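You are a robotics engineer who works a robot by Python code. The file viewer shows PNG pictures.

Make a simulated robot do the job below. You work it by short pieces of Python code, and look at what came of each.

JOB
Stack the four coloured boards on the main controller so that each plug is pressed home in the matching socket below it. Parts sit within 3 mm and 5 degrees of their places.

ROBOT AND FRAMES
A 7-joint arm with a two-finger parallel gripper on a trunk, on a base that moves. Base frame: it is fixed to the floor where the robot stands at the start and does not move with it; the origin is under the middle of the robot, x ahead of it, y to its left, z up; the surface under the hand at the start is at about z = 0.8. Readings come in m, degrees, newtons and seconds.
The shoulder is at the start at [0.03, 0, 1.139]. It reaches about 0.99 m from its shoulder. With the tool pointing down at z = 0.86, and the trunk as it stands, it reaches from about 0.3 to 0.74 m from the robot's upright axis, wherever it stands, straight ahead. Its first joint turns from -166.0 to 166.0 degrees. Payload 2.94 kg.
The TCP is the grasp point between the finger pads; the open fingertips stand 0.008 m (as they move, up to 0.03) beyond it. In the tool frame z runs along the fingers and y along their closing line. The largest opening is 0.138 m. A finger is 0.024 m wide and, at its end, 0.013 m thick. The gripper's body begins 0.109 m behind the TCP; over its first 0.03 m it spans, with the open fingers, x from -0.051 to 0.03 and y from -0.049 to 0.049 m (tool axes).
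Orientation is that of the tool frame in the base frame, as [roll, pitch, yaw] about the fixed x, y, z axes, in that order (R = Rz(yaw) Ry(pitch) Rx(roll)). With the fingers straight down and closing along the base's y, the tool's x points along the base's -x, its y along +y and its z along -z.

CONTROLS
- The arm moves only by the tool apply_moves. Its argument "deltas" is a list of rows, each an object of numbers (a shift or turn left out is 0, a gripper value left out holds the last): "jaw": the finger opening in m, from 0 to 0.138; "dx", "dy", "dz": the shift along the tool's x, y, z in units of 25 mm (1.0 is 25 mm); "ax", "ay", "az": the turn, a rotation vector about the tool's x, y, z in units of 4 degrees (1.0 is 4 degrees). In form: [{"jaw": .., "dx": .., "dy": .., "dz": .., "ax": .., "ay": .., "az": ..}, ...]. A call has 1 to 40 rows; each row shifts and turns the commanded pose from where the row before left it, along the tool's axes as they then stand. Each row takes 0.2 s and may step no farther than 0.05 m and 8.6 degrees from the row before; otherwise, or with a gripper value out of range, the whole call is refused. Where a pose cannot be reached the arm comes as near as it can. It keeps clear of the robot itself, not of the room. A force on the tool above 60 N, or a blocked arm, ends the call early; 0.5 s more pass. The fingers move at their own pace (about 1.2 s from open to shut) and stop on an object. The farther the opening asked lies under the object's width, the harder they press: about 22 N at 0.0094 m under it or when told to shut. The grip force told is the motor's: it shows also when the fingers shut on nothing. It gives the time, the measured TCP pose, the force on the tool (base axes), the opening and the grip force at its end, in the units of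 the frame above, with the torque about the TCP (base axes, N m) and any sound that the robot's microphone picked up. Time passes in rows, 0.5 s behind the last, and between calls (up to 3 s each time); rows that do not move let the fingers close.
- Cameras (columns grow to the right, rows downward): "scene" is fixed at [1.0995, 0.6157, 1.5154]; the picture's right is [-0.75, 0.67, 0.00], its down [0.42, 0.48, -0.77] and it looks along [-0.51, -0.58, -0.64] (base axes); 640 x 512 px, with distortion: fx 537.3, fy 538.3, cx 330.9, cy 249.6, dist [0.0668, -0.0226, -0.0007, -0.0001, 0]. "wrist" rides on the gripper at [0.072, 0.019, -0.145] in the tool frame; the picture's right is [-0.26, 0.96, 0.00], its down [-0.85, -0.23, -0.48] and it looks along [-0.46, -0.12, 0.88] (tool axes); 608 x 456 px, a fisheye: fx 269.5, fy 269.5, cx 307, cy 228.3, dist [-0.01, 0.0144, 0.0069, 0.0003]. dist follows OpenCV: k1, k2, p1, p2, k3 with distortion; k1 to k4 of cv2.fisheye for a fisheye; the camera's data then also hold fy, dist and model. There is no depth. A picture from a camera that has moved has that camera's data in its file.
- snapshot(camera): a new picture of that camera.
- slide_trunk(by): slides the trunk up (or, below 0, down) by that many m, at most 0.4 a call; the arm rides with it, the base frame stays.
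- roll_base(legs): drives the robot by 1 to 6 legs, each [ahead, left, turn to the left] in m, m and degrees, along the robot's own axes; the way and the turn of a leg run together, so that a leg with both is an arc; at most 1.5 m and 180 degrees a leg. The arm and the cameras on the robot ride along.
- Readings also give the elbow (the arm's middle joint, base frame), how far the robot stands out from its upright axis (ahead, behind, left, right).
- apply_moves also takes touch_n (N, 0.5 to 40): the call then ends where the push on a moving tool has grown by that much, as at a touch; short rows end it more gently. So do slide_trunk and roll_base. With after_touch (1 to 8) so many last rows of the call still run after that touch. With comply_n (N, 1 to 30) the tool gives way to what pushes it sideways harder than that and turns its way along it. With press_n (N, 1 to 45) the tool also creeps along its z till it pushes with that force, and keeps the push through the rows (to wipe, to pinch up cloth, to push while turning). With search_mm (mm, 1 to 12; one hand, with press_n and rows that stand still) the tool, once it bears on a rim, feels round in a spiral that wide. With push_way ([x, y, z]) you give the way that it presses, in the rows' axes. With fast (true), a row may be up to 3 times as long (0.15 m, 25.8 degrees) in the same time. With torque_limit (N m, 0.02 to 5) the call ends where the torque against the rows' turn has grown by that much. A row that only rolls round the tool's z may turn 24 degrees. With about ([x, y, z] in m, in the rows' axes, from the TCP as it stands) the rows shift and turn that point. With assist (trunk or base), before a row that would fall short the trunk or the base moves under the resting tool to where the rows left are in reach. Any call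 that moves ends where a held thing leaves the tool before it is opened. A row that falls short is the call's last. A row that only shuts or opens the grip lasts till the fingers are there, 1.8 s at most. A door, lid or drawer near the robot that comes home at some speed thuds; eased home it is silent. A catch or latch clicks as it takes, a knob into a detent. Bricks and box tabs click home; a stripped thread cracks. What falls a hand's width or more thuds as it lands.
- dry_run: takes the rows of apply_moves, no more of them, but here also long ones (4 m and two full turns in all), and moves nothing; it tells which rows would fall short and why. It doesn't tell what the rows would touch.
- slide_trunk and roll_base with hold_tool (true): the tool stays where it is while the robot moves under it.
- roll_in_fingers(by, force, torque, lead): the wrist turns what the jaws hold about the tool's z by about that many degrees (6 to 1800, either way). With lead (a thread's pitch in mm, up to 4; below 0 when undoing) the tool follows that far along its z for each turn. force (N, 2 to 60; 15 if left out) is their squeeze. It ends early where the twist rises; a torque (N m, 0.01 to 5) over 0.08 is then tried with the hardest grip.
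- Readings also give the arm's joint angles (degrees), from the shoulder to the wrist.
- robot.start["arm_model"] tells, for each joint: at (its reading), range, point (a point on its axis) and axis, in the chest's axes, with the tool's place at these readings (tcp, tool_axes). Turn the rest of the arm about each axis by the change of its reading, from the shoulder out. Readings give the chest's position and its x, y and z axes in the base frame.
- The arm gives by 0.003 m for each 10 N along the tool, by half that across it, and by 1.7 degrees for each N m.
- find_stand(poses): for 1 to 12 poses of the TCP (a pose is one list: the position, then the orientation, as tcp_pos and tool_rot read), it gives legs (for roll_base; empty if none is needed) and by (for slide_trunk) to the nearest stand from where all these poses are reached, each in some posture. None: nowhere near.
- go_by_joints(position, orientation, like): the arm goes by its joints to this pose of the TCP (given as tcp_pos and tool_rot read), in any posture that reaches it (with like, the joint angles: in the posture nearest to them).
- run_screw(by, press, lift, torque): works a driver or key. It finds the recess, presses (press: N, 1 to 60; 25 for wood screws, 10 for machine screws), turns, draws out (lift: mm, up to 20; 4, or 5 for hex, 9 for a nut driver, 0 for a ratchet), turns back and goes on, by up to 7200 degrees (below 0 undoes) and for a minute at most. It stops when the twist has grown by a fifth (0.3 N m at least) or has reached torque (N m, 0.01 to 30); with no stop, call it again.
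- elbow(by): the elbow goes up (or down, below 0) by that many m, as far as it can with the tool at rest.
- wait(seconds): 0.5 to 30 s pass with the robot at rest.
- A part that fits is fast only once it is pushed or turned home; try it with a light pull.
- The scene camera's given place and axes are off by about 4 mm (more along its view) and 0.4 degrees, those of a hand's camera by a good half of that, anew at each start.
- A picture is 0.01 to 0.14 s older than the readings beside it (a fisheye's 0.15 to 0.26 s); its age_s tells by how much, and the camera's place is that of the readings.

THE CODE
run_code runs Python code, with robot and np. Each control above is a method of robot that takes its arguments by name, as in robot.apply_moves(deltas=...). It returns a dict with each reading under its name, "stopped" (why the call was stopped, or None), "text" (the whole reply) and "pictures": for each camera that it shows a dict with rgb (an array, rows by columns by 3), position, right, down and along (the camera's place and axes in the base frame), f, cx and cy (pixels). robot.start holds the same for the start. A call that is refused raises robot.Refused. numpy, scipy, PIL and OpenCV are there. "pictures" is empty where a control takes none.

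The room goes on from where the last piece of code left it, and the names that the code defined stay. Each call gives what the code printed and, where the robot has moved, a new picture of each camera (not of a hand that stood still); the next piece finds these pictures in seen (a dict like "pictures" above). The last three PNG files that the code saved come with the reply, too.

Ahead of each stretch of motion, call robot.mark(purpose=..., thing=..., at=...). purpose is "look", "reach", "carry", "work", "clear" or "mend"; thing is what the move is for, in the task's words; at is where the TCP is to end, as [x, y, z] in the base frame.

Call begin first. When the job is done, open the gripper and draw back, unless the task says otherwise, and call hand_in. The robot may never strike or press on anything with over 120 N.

Request:
begin()

```text
The code runs in /workdir/runs/start0.
clock: 0.0
tcp_pos: [0.2302, -0.256, 1.0804]
tool_rot: [-180.0, 0.0, -180.0]
contact_force: [0.7, -0.4, 0.4]
moment: [0.02, 0.01, -0.01]
finger_gap: 0.1376
grip_force: 0.1
joint angles: [6.5, -6.3, -42.7, 125.1, -5.0, 59.7, -46.6]
elbow: [0.0122, -0.0225, 1.4993]
trunk travel left (down, up): [-0.359, 0.094]
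robot x, y, heading: [-0.0009, 0.0001, 0.2]
stands out: [0.283, 0.283, 0.283, 0.348]
chest position: [-0.0, -0.0007, 1.1392]
chest axes: [[1.0, 0.0, 0.0], [0.0, 1.0, 0.0], [0.0, 0.0, 1.0]]
at 0 s; pictures: scene, wrist
```

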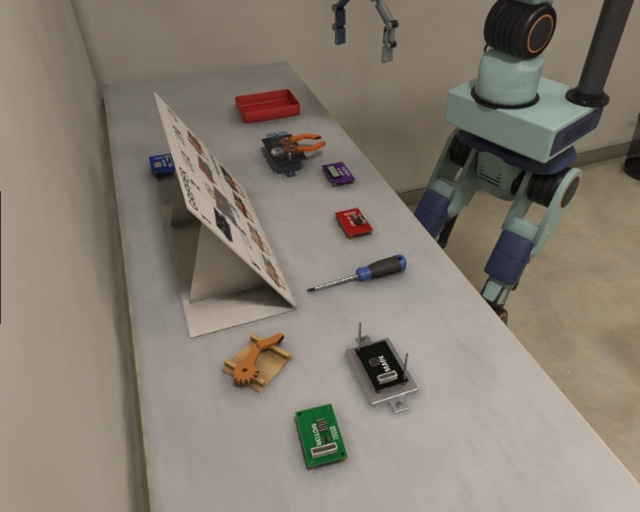

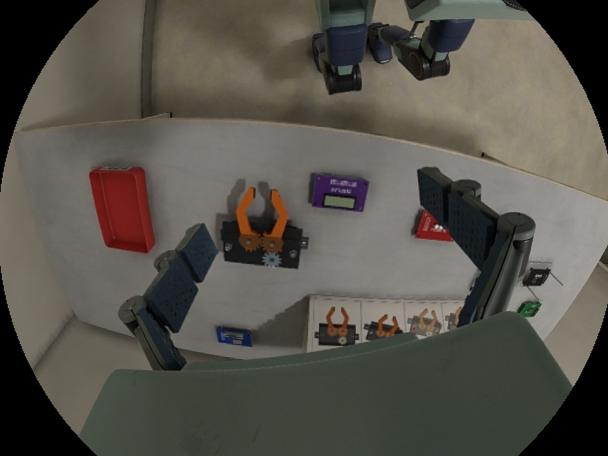

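```python
import cv2, os
from PIL import Image
print(robot.start.keys())
for k,v in robot.start.items():
    if k!='pictures': print(k, v)
P=robot.start['pictures']
for c in P:
    print(c,{k:v for k,v in P[c].items() if k!='rgb'})
def crop(pic,x0,y0,x1,y1,s,name):
    im=pic['rgb'] if isinstance(pic,dict) else pic
    a=im[y0:y1,x0:x1]
    a=cv2.resize(a,None,fx=s,fy=s,interpolation=cv2.INTER_CUBIC)
    Image.fromarray(a).save(name)
crop(P['scene'],270,300,450,490,6,'a.png')
crop(P['scene'],130,80,400,320,4,'b.png')
crop(P['wrist'],200,150,580,370,3,'c.png')
```

```text
dict_keys(['stopped', 'text', 'clock', 'tcp_pos', 'tool_rot', 'contact_force', 'moment', 'finger_gap', 'grip_force', 'joint angles', 'elbow', 'trunk travel left (down, up)', 'robot x, y, heading', 'stands out', 'chest position', 'chest axes', 'pictures', 'arm_model'])
stopped None
text clock: 0.0
tcp_pos: [0.2302, -0.256, 1.0804]
tool_rot: [-180.0, 0.0, -180.0]
contact_force: [0.7, -0.4, 0.4]
moment: [0.02, 0.01, -0.01]
finger_gap: 0.1376
grip_force: 0.1
joint angles: [6.5, -6.3, -42.7, 125.1, -5.0, 59.7, -46.6]
elbow: [0.0122, -0.0225, 1.4993]
trunk travel left (down, up): [-0.359, 0.094]
robot x, y, heading: [-0.0009, 0.0001, 0.2]
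stands out: [0.283, 0.283, 0.283, 0.348]
chest position: [-0.0, -0.0007, 1.1392]
chest axes: [[1.0, 0.0, 0.0], [0.0, 1.0, 0.0], [0.0, 0.0, 1.0]]
clock 0.0
tcp_pos [0.2302, -0.256, 1.0804]
tool_rot [-180.0, 0.0, -180.0]
contact_force [0.7, -0.4, 0.4]
moment [0.02, 0.01, -0.01]
finger_gap 0.1376
grip_force 0.1
joint angles [6.5, -6.3, -42.7, 125.1, -5.0, 59.7, -46.6]
elbow [0.0122, -0.0225, 1.4993]
trunk travel left (down, up) [-0.359, 0.094]
robot x, y, heading [-0.0009, 0.0001, 0.2]
stands out [0.283, 0.283, 0.283, 0.348]
chest position [-0.0, -0.0007, 1.1392]
chest axes [[1.0, 0.0, 0.0], [0.0, 1.0, 0.0], [0.0, 0.0, 1.0]]
arm_model {'at': [6.53, -6.33, -42.74, 125.09, -4.97, 59.65, -46.58], 'range': [[-164.0, 164.0], [-84.0, 118.0], [-147.0, 147.0], [2.0, 147.0], [-164.0, 164.0], [-115.0, 115.0], [-172.0, 172.0]], 'point': [[0.03, 0.0, -0.14], [0.03, 0.0, 0.0], [0.0182, 0.0013, 0.1073], [0.0128, -0.0214, 0.3606], [0.0889, -0.1061, 0.3334], [0.23, -0.2553, 0.2132], [0.23, -0.2553, 0.1432]], 'axis': [[0.0, 0.0, -1.0], [0.1138, 0.9935, 0.0], [-0.1095, 0.0125, 0.9939], [0.7537, 0.6529, 0.0748], [0.5931, -0.6269, -0.5052], [0.7264, 0.6873, 0.0], [0.0, 0.0, -1.0]], 'slides': [False, False, False, False, False, False, False], 'tcp': [0.23, -0.2553, -0.0588], 'tool_axes': [[-1.0, 0.0001, 0.0], [0.0001, 1.0, 0.0], [0.0, 0.0, -1.0]]}
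scene {'position': array([1.0995, 0.6157, 1.5154]), 'right': array([-0.746 ,  0.6659,  0.    ]), 'down': array([ 0.4242,  0.4752, -0.7709]), 'along': array([-0.5134, -0.5751, -0.637 ]), 'f': 537.3, 'cx': 330.9, 'cy': 249.6, 'fy': 538.3, 'dist': array([ 0.0668, -0.0226, -0.0007, -0.0001,  0.    ]), 'model': 'radial', 'age_s': 0.095}
wrist {'position': array([ 0.1582, -0.2347,  1.2275]), 'right': array([ 2.62e-01,  9.65e-01, -1.00e-04]), 'down': array([ 0.8491, -0.2304,  0.4752]), 'along': array([ 0.4586, -0.1246, -0.8799]), 'f': 269.5, 'cx': 307.0, 'cy': 228.3, 'fy': 269.5, 'dist': array([-0.01  ,  0.0144,  0.0069,  0.0003]), 'model': 'fisheye', 'age_s': 0.164}
at 0 s; pictures: a.png, b.png, c.png
```

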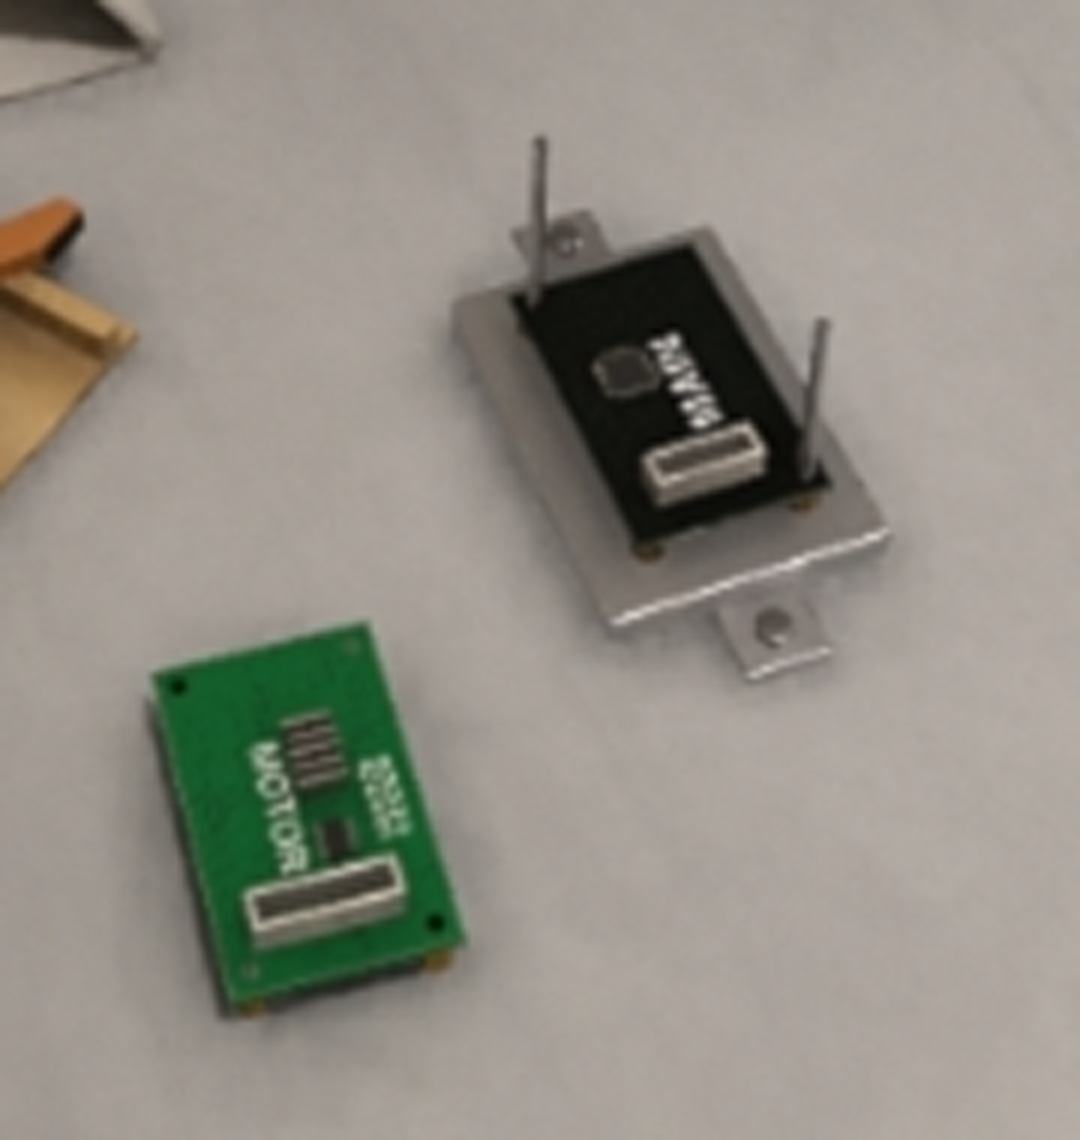

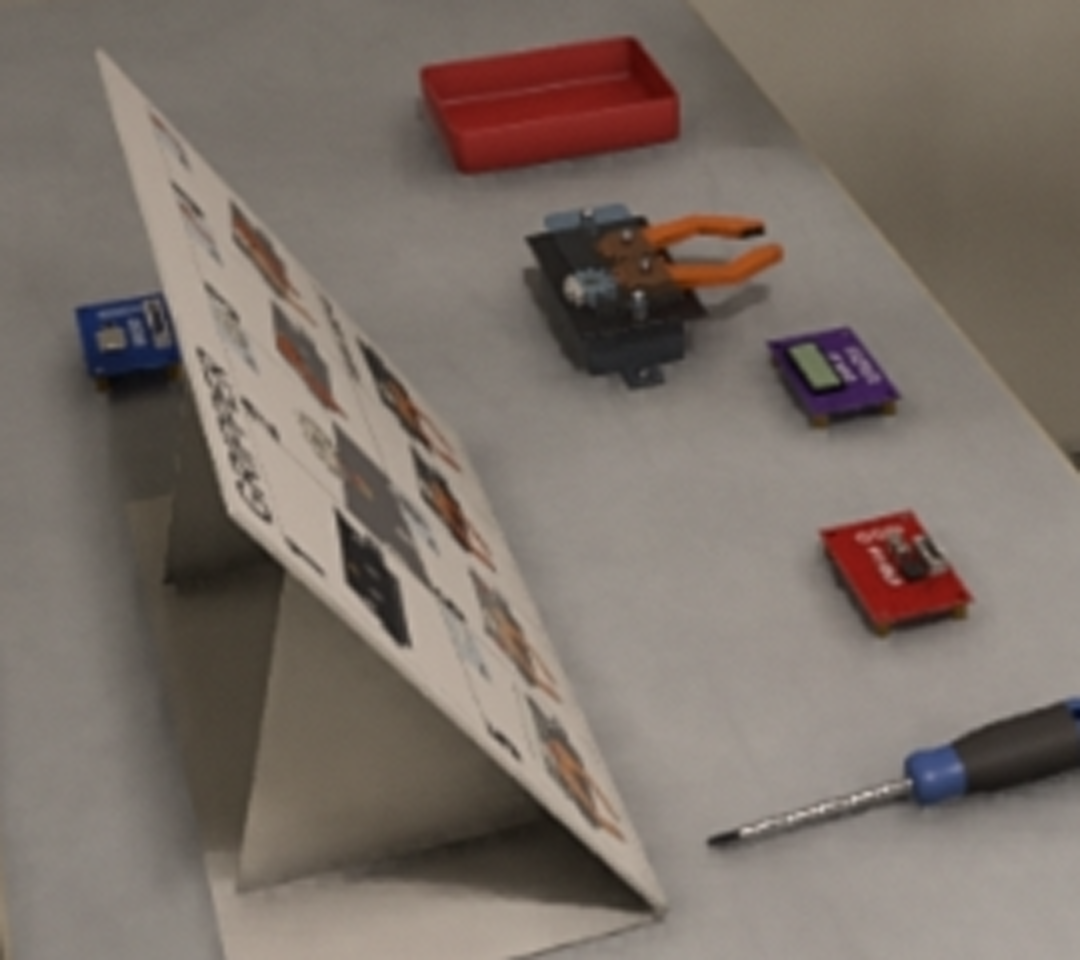

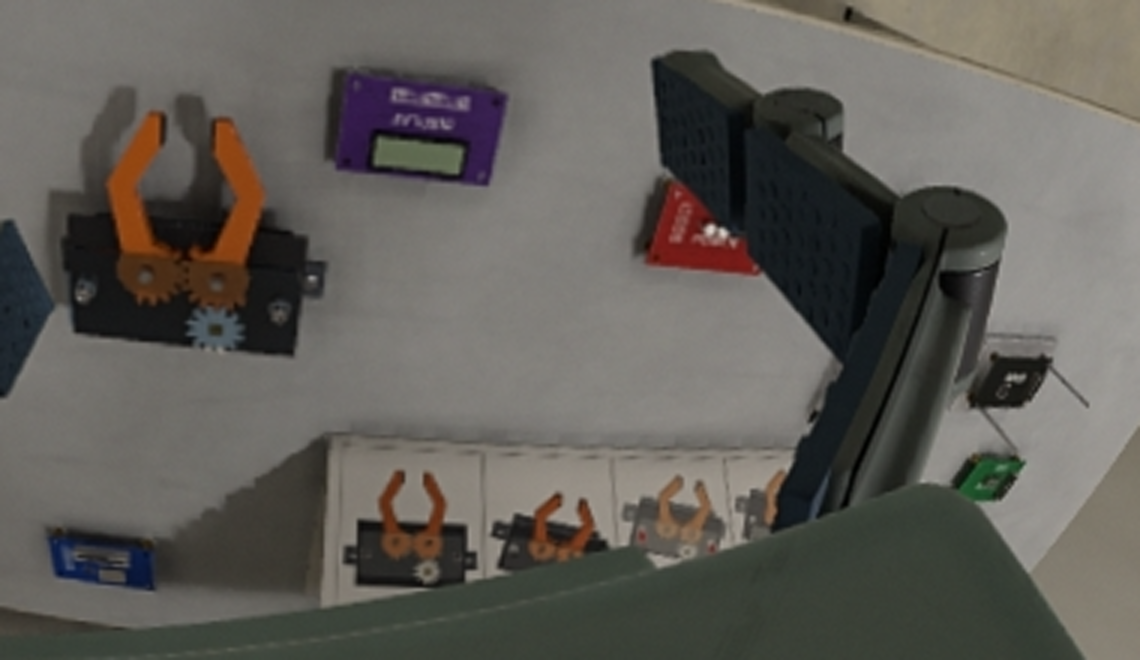

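```python
from scipy.spatial.transform import Rotation as Rot
def Kof(p): return np.array([[p['f'],0,p['cx']],[0,p['fy'],p['cy']],[0,0,1.]])
def Rof(p):
    R=np.array([p['right'],p['down'],p['along']],float)
    u,_,vt=np.linalg.svd(R); return u@vt
def proj(p,X):
    X=np.atleast_2d(np.array(X,float)); Xc=(X-p['position'])@Rof(p).T
    if p['model']=='fisheye':
        r=np.hypot(Xc[:,0],Xc[:,1]); th=np.arctan2(r,Xc[:,2]); k=p['dist']
        td=th*(1+k[0]*th**2+k[1]*th**4+k[2]*th**6+k[3]*th**8)
        s=td/np.maximum(r,1e-12)
        return np.c_[p['f']*Xc[:,0]*s+p['cx'],p['fy']*Xc[:,1]*s+p['cy']]
    uv,_=cv2.projectPoints(Xc,np.zeros(3),np.zeros(3),Kof(p),np.array(p['dist'],float))
    return uv.reshape(-1,2)
def ray(p,uv):
    uv=np.atleast_2d(np.array(uv,float))
    if p['model']=='fisheye':
        x=(uv[:,0]-p['cx'])/p['f']; y=(uv[:,1]-p['cy'])/p['fy']; td=np.hypot(x,y); th=td.copy(); k=p['dist']
        for _ in range(20):
            f=th*(1+k[0]*th**2+k[1]*th**4+k[2]*th**6+k[3]*th**8)-td
            th-=f/(1+3*k[0]*th**2+5*k[1]*th**4+7*k[2]*th**6+9*k[3]*th**8)
        s=np.sin(th)/np.maximum(td,1e-12)
        d=np.c_[x*s,y*s,np.cos(th)]
    else:
        n=cv2.undistortPoints(uv.reshape(-1,1,2),Kof(p),np.array(p['dist'],float)).reshape(-1,2)
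        d=np.c_[n,np.ones(len(n))]; d/=np.linalg.norm(d,axis=1)[:,None]
    return d@Rof(p)
def onz(p,uv,z):
    d=ray(p,uv); t=(z-p['position'][2])/d[:,2]
    return p['position']+d*t[:,None]
def tri(obs):
    A=np.zeros((3,3));b=np.zeros(3)
    for p,uv in obs:
        d=ray(p,uv)[0];M=np.eye(3)-np.outer(d,d);A+=M;b+=M@p['position']
    X=np.linalg.solve(A,b)
    return X,[ (proj(p,X)[0]-uv).round(2) for p,uv in obs]
def avg(cam,n=8):
    ims=[]
    for i in range(n):
        r=robot.snapshot(camera=cam); p=r['pictures'][cam]; ims.append(p['rgb'].astype(float))
    q=dict(p); q['rgb']=np.clip(np.mean(ims,0)+.5,0,255).astype(np.uint8); q['flt']=np.mean(ims,0); q['r']={k:v for k,v in r.items() if k!='pictures'}
    return q
np.set_printoptions(precision=4,suppress=True,linewidth=160)
S0=avg('scene',10); W0=avg('wrist',10)
print(S0['r'])
def crop(pic,x0,y0,x1,y1,s,name,gam=1.0,pts=None,grid=True):
    im=pic['rgb'] if isinstance(pic,dict) else pic
    if isinstance(pic,dict) and 'flt' in pic: im=pic['flt']
    x0=max(0,int(x0));y0=max(0,int(y0));x1=int(x1);y1=int(y1)
    a=im[y0:y1,x0:x1].astype(np.float32)
    a=cv2.resize(a,None,fx=s,fy=s,interpolation=cv2.INTER_LANCZOS4)
    a=(255*(np.clip(a,0,255)/255)**gam).astype(np.uint8).copy()
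    if grid:
        st=10 if s>=5 else 20
        for x in range((x0//st+1)*st,x1,st):
            u=int((x-x0+.5)*s); cv2.line(a,(u,0),(u,8),(255,255,0),1); cv2.putText(a,str(x),(u-12,20),0,.4,(255,255,0),1)
        for y in range((y0//st+1)*st,y1,st):
            u=int((y-y0+.5)*s); cv2.line(a,(0,u),(8,u),(255,255,0),1); cv2.putText(a,str(y),(10,u+4),0,.4,(255,255,0),1)
    if pts is not None:
        for u,v in pts:
            cv2.drawMarker(a,(int((u-x0+.5)*s),int((v-y0+.5)*s)),(0,255,255),cv2.MARKER_CROSS,9,1)
    if name: Image.fromarray(a).save(name)
    return a
a=crop(S0,325,195,385,250,10,None,.8); b=crop(S0,310,147,370,202,10,None,.8); c=crop(S0,135,140,195,195,10,None,.7)
d=crop(W0,205,310,265,365,10,None,.7); e=crop(W0,310,165,370,220,10,None,.7); f=crop(W0,405,197,465,252,10,None,.7)
Image.fromarray(np.vstack([np.hstack([a,b,c]),np.hstack([f,e,d])])).save('a.png')
crop(S0,335,315,430,420,11,'b.png',.7)
crop(S0,285,395,360,480,12,'c.png',.8)
```

```text
{'stopped': None, 'text': 'taken', 'taken': ''}
at 0 s; pictures: a.png, b.png, c.png
```

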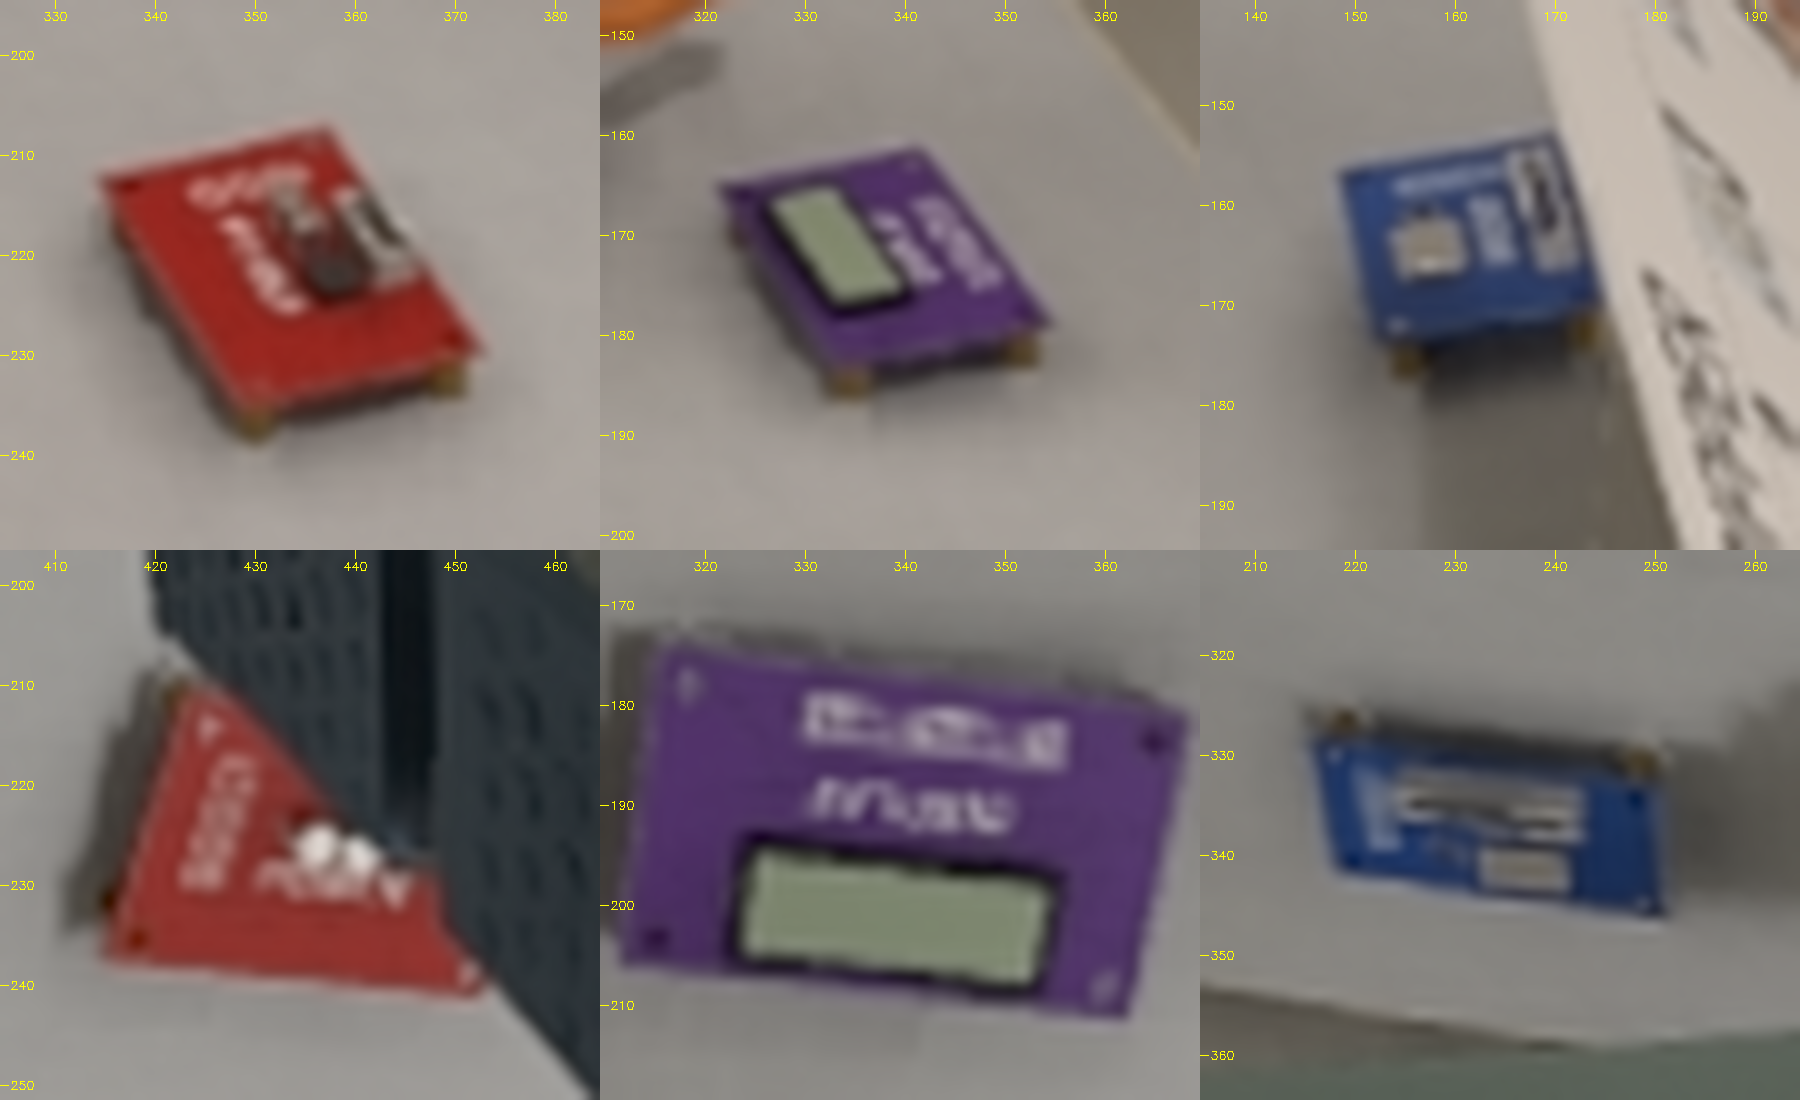

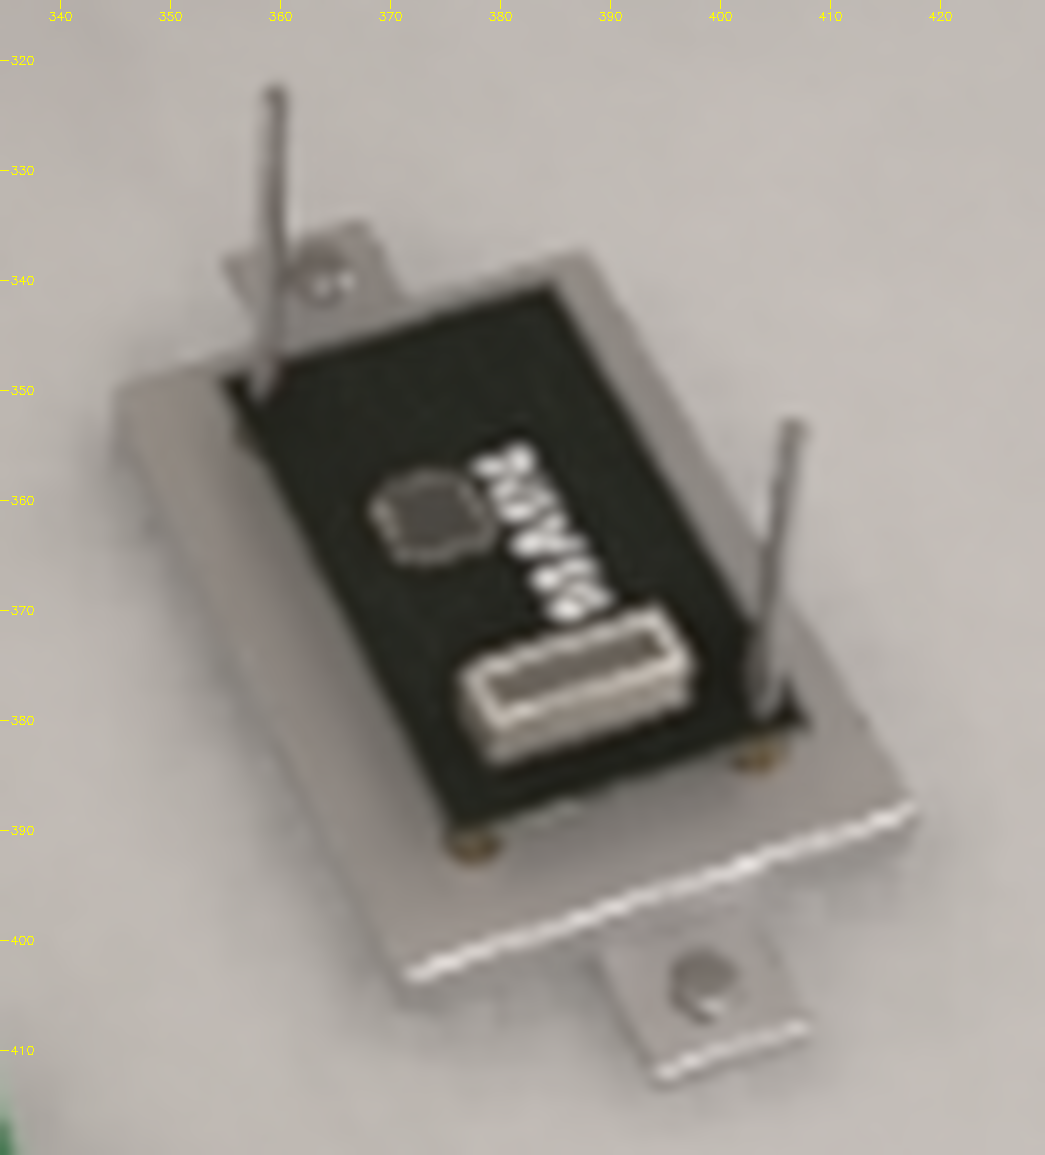

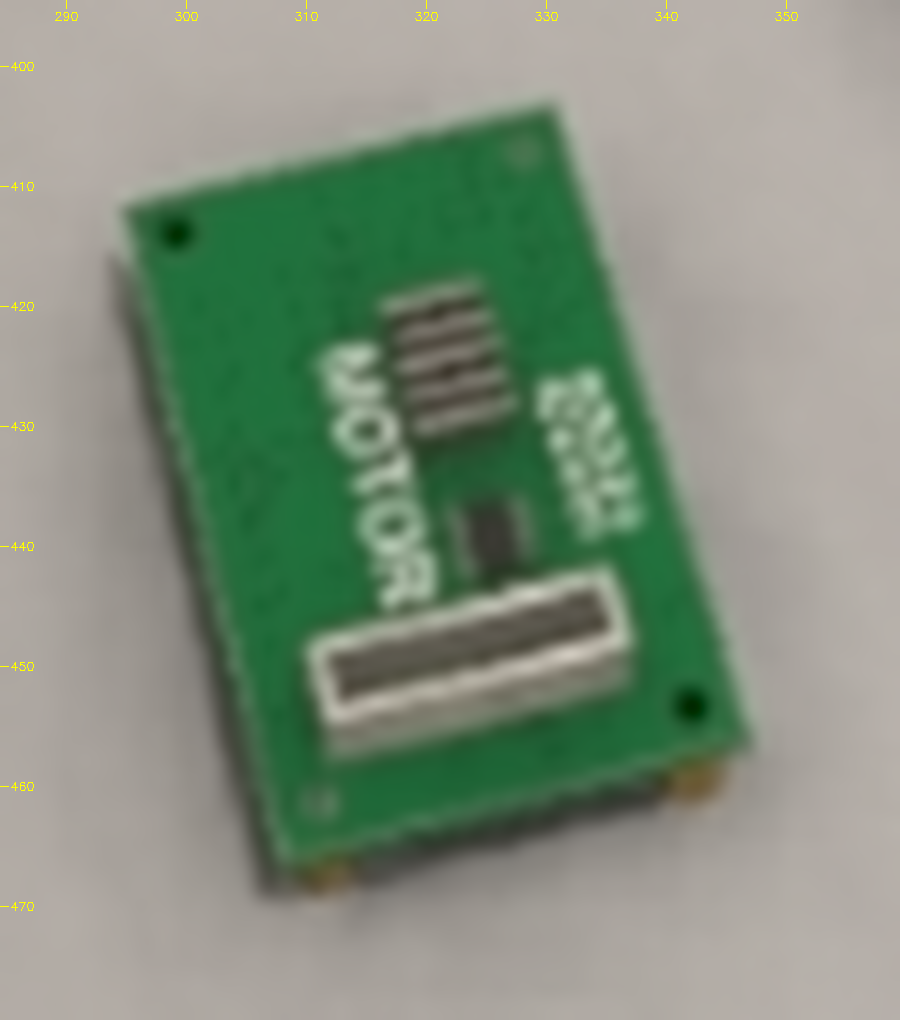

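```python
# purple corners
prs=[((341.5,161.0),(315.8,173.8)),((354.9,178.8),(368.4,180.8)),((333.0,183.0),(362.2,211.3)),((321.0,165.0),(311.3,205.9))]
for s,w in prs: print('purple',tri([(S0,s),(W0,w)]))
for s,w in [((334.2,212.0),(414.8,237.6)),((348.3,236.0),(453,241.2)),((357.3,207),(423.5,209.5))]: print('red',tri([(S0,s),(W0,w)]))
for s,w in [((148.2,156.4),(218,341.6)),((152.0,174.0),(251.3,346.2)),((170.3,152.6),(215.5,328.3))]: print('blue',tri([(S0,s),(W0,w)]))
def ortho(p,c,z,half=0.06,res=0.0002,gam=.8,yaw=0,halfy=None):
    # up = +x, left=+y (view of the robot)
    n=int(2*half/res); m=n if halfy is None else int(2*halfy/res)
    a=(np.arange(n)-(n-1)/2)*res; b=(np.arange(m)-(m-1)/2)*res
    B,A=np.meshgrid(b,a); cs,sn=np.cos(np.radians(yaw)),np.sin(np.radians(yaw))
    X=np.c_[(c[0]-A*cs+B*sn).ravel(),(c[1]-A*sn-B*cs).ravel(),np.full(n*m,z)]
    uv=proj(p,X).reshape(n,m,2).astype(np.float32)
    im=cv2.remap(p.get('flt',p['rgb']).astype(np.float32),uv[...,0],uv[...,1],cv2.INTER_LANCZOS4)
    im=(255*(np.clip(im,0,255)/255)**gam).astype(np.uint8).copy()
    for k in range(-20,21):
        u=int(round((m-1)/2-k*.01/res)); v=int(round((n-1)/2-k*.01/res))
        if 0<=u<m: cv2.line(im,(u,0),(u,6),(255,255,0),1);cv2.putText(im,str(k*10),(u-8,18),0,.35,(255,255,0),1)
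        if 0<=v<n: cv2.line(im,(0,v),(6,v),(255,255,0),1);cv2.putText(im,str(k*10),(8,v+4),0,.35,(255,255,0),1)
    return im
z=.812
C={'red':onz(S0,(353,221),z)[0],'purple':onz(S0,(337.5,172),z)[0],'blue':onz(S0,(161.5,163),z)[0],'green':onz(S0,(320.3,433.6),z)[0],'main':onz(S0,(380.7,364.5),.822)[0]}
print(C)
ims=[ortho(S0,C[k],C[k][2],.055) for k in ['main','red','green','blue','purple']]+[ortho(W0,C['purple'],z,.055)]
Image.fromarray(np.vstack([np.hstack(ims[:3]),np.hstack(ims[3:])])).save('a.png')
Image.fromarray(ortho(S0,(.5,0),.8,.4,.001,halfy=.8)).save('b.png')
Image.fromarray(ortho(W0,(.5,0),.8,.4,.001,halfy=.8)).save('c.png')
```

```text
purple (array([ 0.2825, -0.2556,  0.8186]), [array([0.95, 0.27]), array([-0.9 ,  1.29])])
purple (array([ 0.3144, -0.1747,  0.8176]), [array([0.52, 0.1 ]), array([-0.46,  0.63])])
purple (array([ 0.3662, -0.1952,  0.8176]), [array([0.82, 0.24]), array([-0.7 ,  0.98])])
purple (array([ 0.3341, -0.2763,  0.8182]), [array([0.72, 0.29]), array([-0.67,  0.96])])
red (array([ 0.4443, -0.105 ,  0.8183]), [array([0.68, 0.17]), array([-0.5 ,  0.67])])
red (array([ 0.478 , -0.0222,  0.8168]), [array([1.06, 0.18]), array([-0.7 ,  0.88])])
red (array([ 0.3912, -0.0846,  0.8177]), [array([1.14, 0.17]), array([-0.87,  1.13])])
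blue (array([ 0.6354, -0.6036,  0.815 ]), [array([0.38, 0.46]), array([-0.29,  0.44])])
blue (array([ 0.6681, -0.5215,  0.8143]), [array([0.41, 0.45]), array([-0.28,  0.44])])
blue (array([ 0.5841, -0.5833,  0.8154]), [array([0.47, 0.54]), array([-0.37,  0.56])])
{'red': array([ 0.4309, -0.0604,  0.812 ]), 'purple': array([ 0.3192, -0.2338,  0.812 ]), 'blue': array([ 0.6237, -0.5599,  0.812 ]), 'green': array([0.8219, 0.2817, 0.812 ]), 'main': array([0.6736, 0.2587, 0.822 ])}
at 0 s; pictures: a.png, b.png, c.png
```

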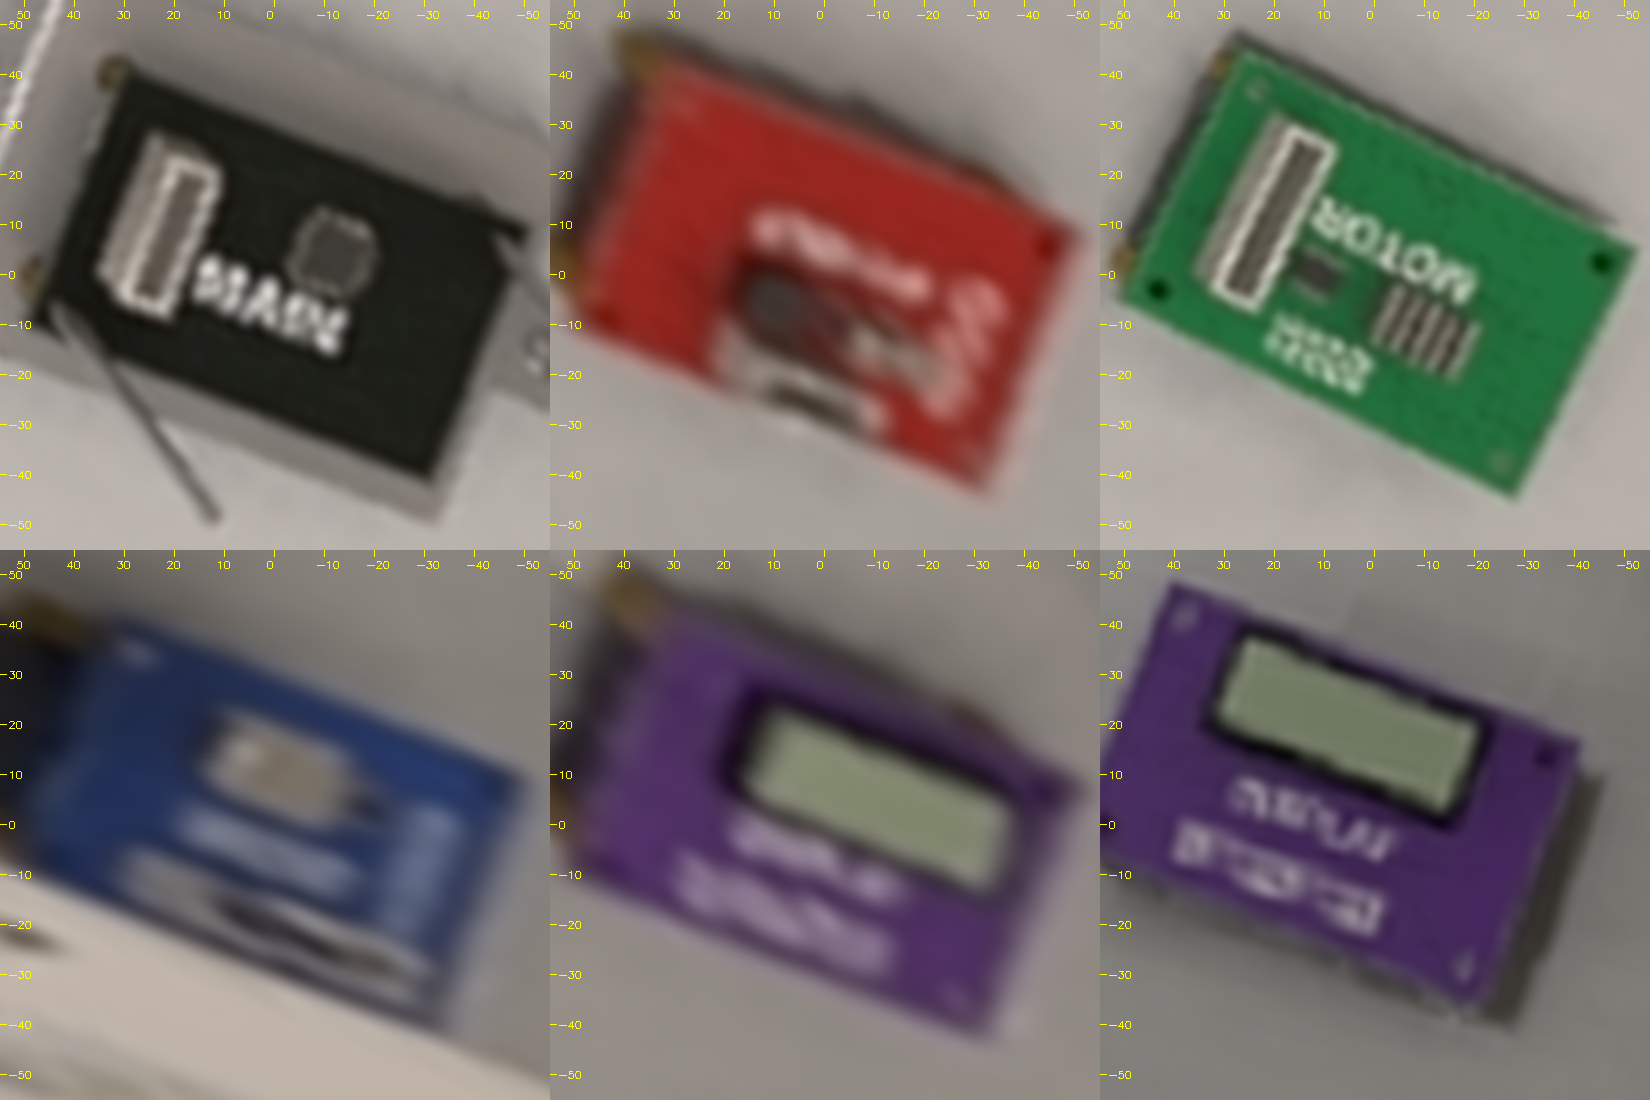

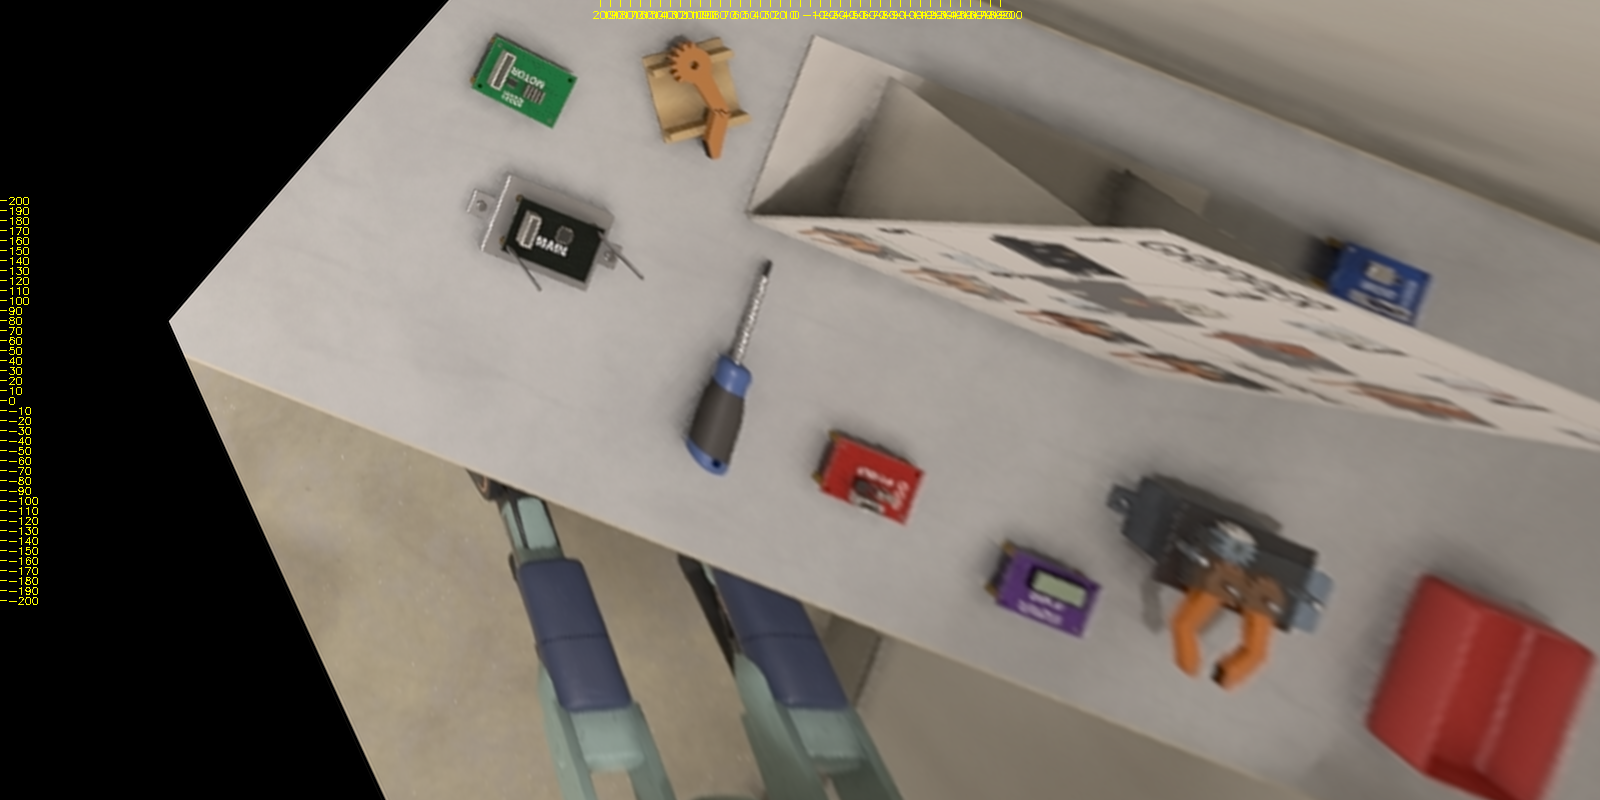

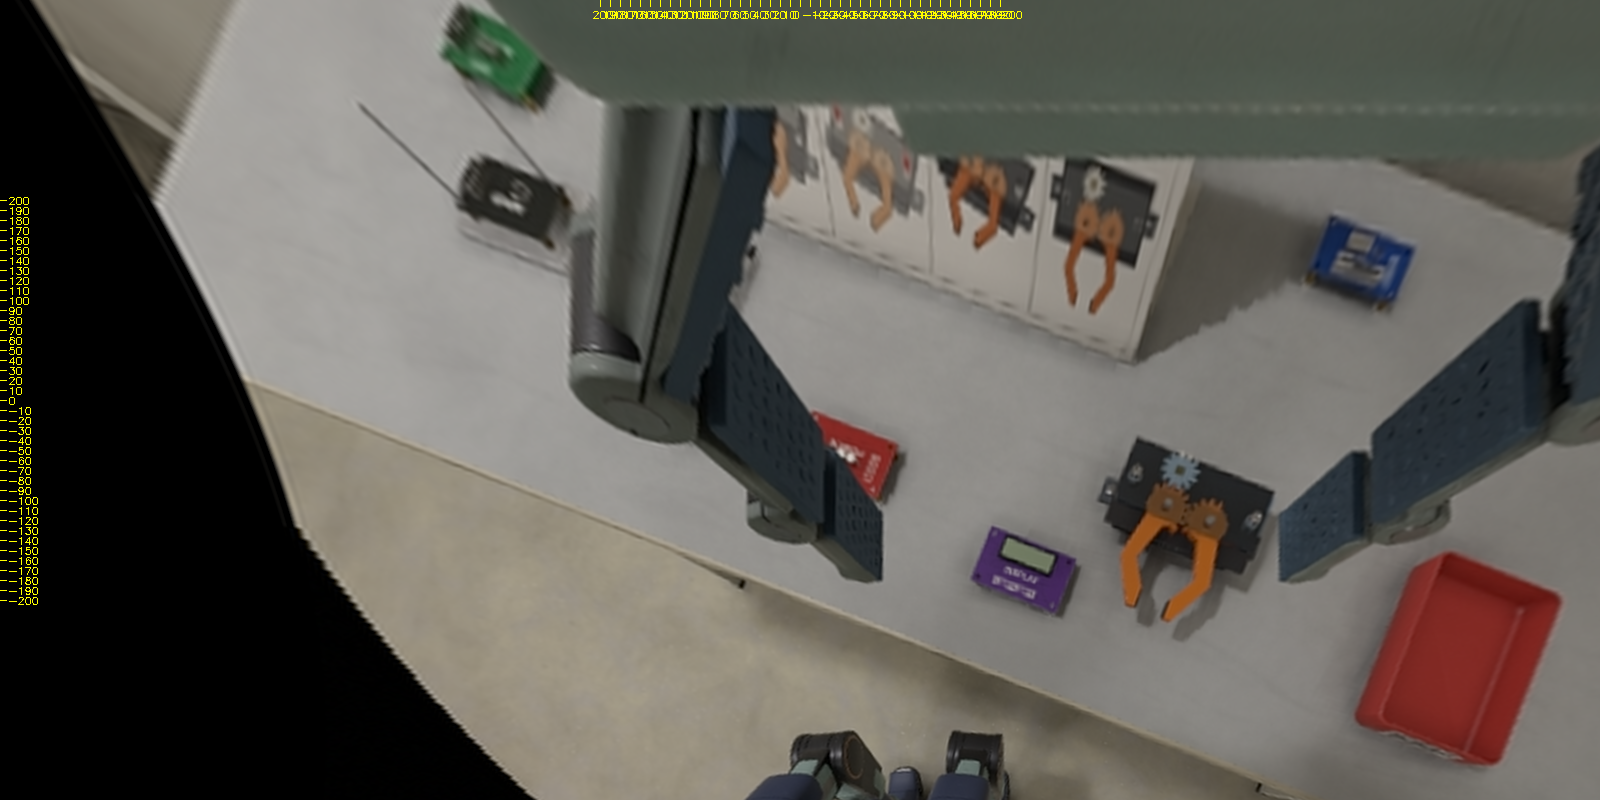

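```python
crop(S0,320,0,410,70,12,'a.png',.7,pts=proj(S0,[[.2302,-.256+s*.0688,1.0804-.008] for s in(-1,1)]))
pts=[]
for r in (.15,.2):
    for a in range(0,360,10): pts.append([r*np.cos(np.radians(a)),r*np.sin(np.radians(a)),.8])
for z in np.arange(0,1.2,.1): pts.append([0,0,z])
crop(S0,400,0,640,340,4,'b.png',.7,pts=proj(S0,pts))
crop(W0,0,0,608,456,2.5,'c.png',.7,pts=proj(W0,[[.2302+t*.012,-.256+s*.0688,1.0804-.008] for s in(-1,1) for t in (-1,1)]))
th=np.radians(-21.2); EV=np.array([np.cos(th),np.sin(th),0]); EU=np.array([-np.sin(th),np.cos(th),0])
def uv(X): X=np.atleast_2d(X); return np.c_[X@EU,X@EV,X[:,2]]
print('edge',uv(onz(S0,[(288,63),(440,245),(639,480)],.8)))
print('back edge',uv(onz(S0,[(104,90),(148,500)],.8)))
print('card foot',uv(onz(S0,[(297,308),(190,336)],.8)), uv(onz(W0,[(310,295)],.8)))
for z in (1.0,1.03,1.06,1.09,1.12): print(z,uv(onz(S0,[(187,208),(154,92)],z)))
for k in C: print(k,uv(C[k]))
for z in (.87,.88,.89): print(z,uv(onz(S0,[(359.6,322.8),(406.7,353.2)],z)))
print(uv(onz(S0,[(358.4,350.4),(403.7,379)],.822)))
```

```text
edge [[-0.8638  0.2768  0.8   ]
 [ 0.2275  0.278   0.8   ]
 [ 0.7651  0.2797  0.8   ]]
back edge [[-0.8361  0.8948  0.8   ]
 [ 0.5619  0.9069  0.8   ]]
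card foot [[0.2972 0.6164 0.8   ]
 [0.2957 0.811  0.8   ]] [[-0.1142  0.6221  0.8   ]]
1.0 [[ 0.2034  0.7682  1.    ]
 [-0.2834  0.7641  1.    ]]
1.03 [[ 0.2481  0.7702  1.03  ]
 [-0.2103  0.7664  1.03  ]]
1.06 [[ 0.2928  0.7722  1.06  ]
 [-0.1373  0.7686  1.06  ]]
1.09 [[ 0.3375  0.7742  1.09  ]
 [-0.0642  0.7708  1.09  ]]
1.12 [[0.3823 0.7762 1.12  ]
 [0.0088 0.773  1.12  ]]
red [[0.0995 0.4236 0.812 ]]
purple [[-0.1026  0.3821  0.812 ]]
blue [[-0.2965  0.7839  0.812 ]]
green [[0.5598 0.6644 0.812 ]]
main [[0.4848 0.5345 0.822 ]]
0.87 [[0.4303 0.5499 0.87  ]
 [0.5128 0.5069 0.87  ]]
0.88 [[0.4387 0.5538 0.88  ]
 [0.5199 0.5115 0.88  ]]
0.89 [[0.4471 0.5577 0.89  ]
 [0.527  0.5161 0.89  ]]
[[0.4457 0.5568 0.822 ]
 [0.5228 0.5126 0.822 ]]
at 0 s; pictures: a.png, b.png, c.png
```

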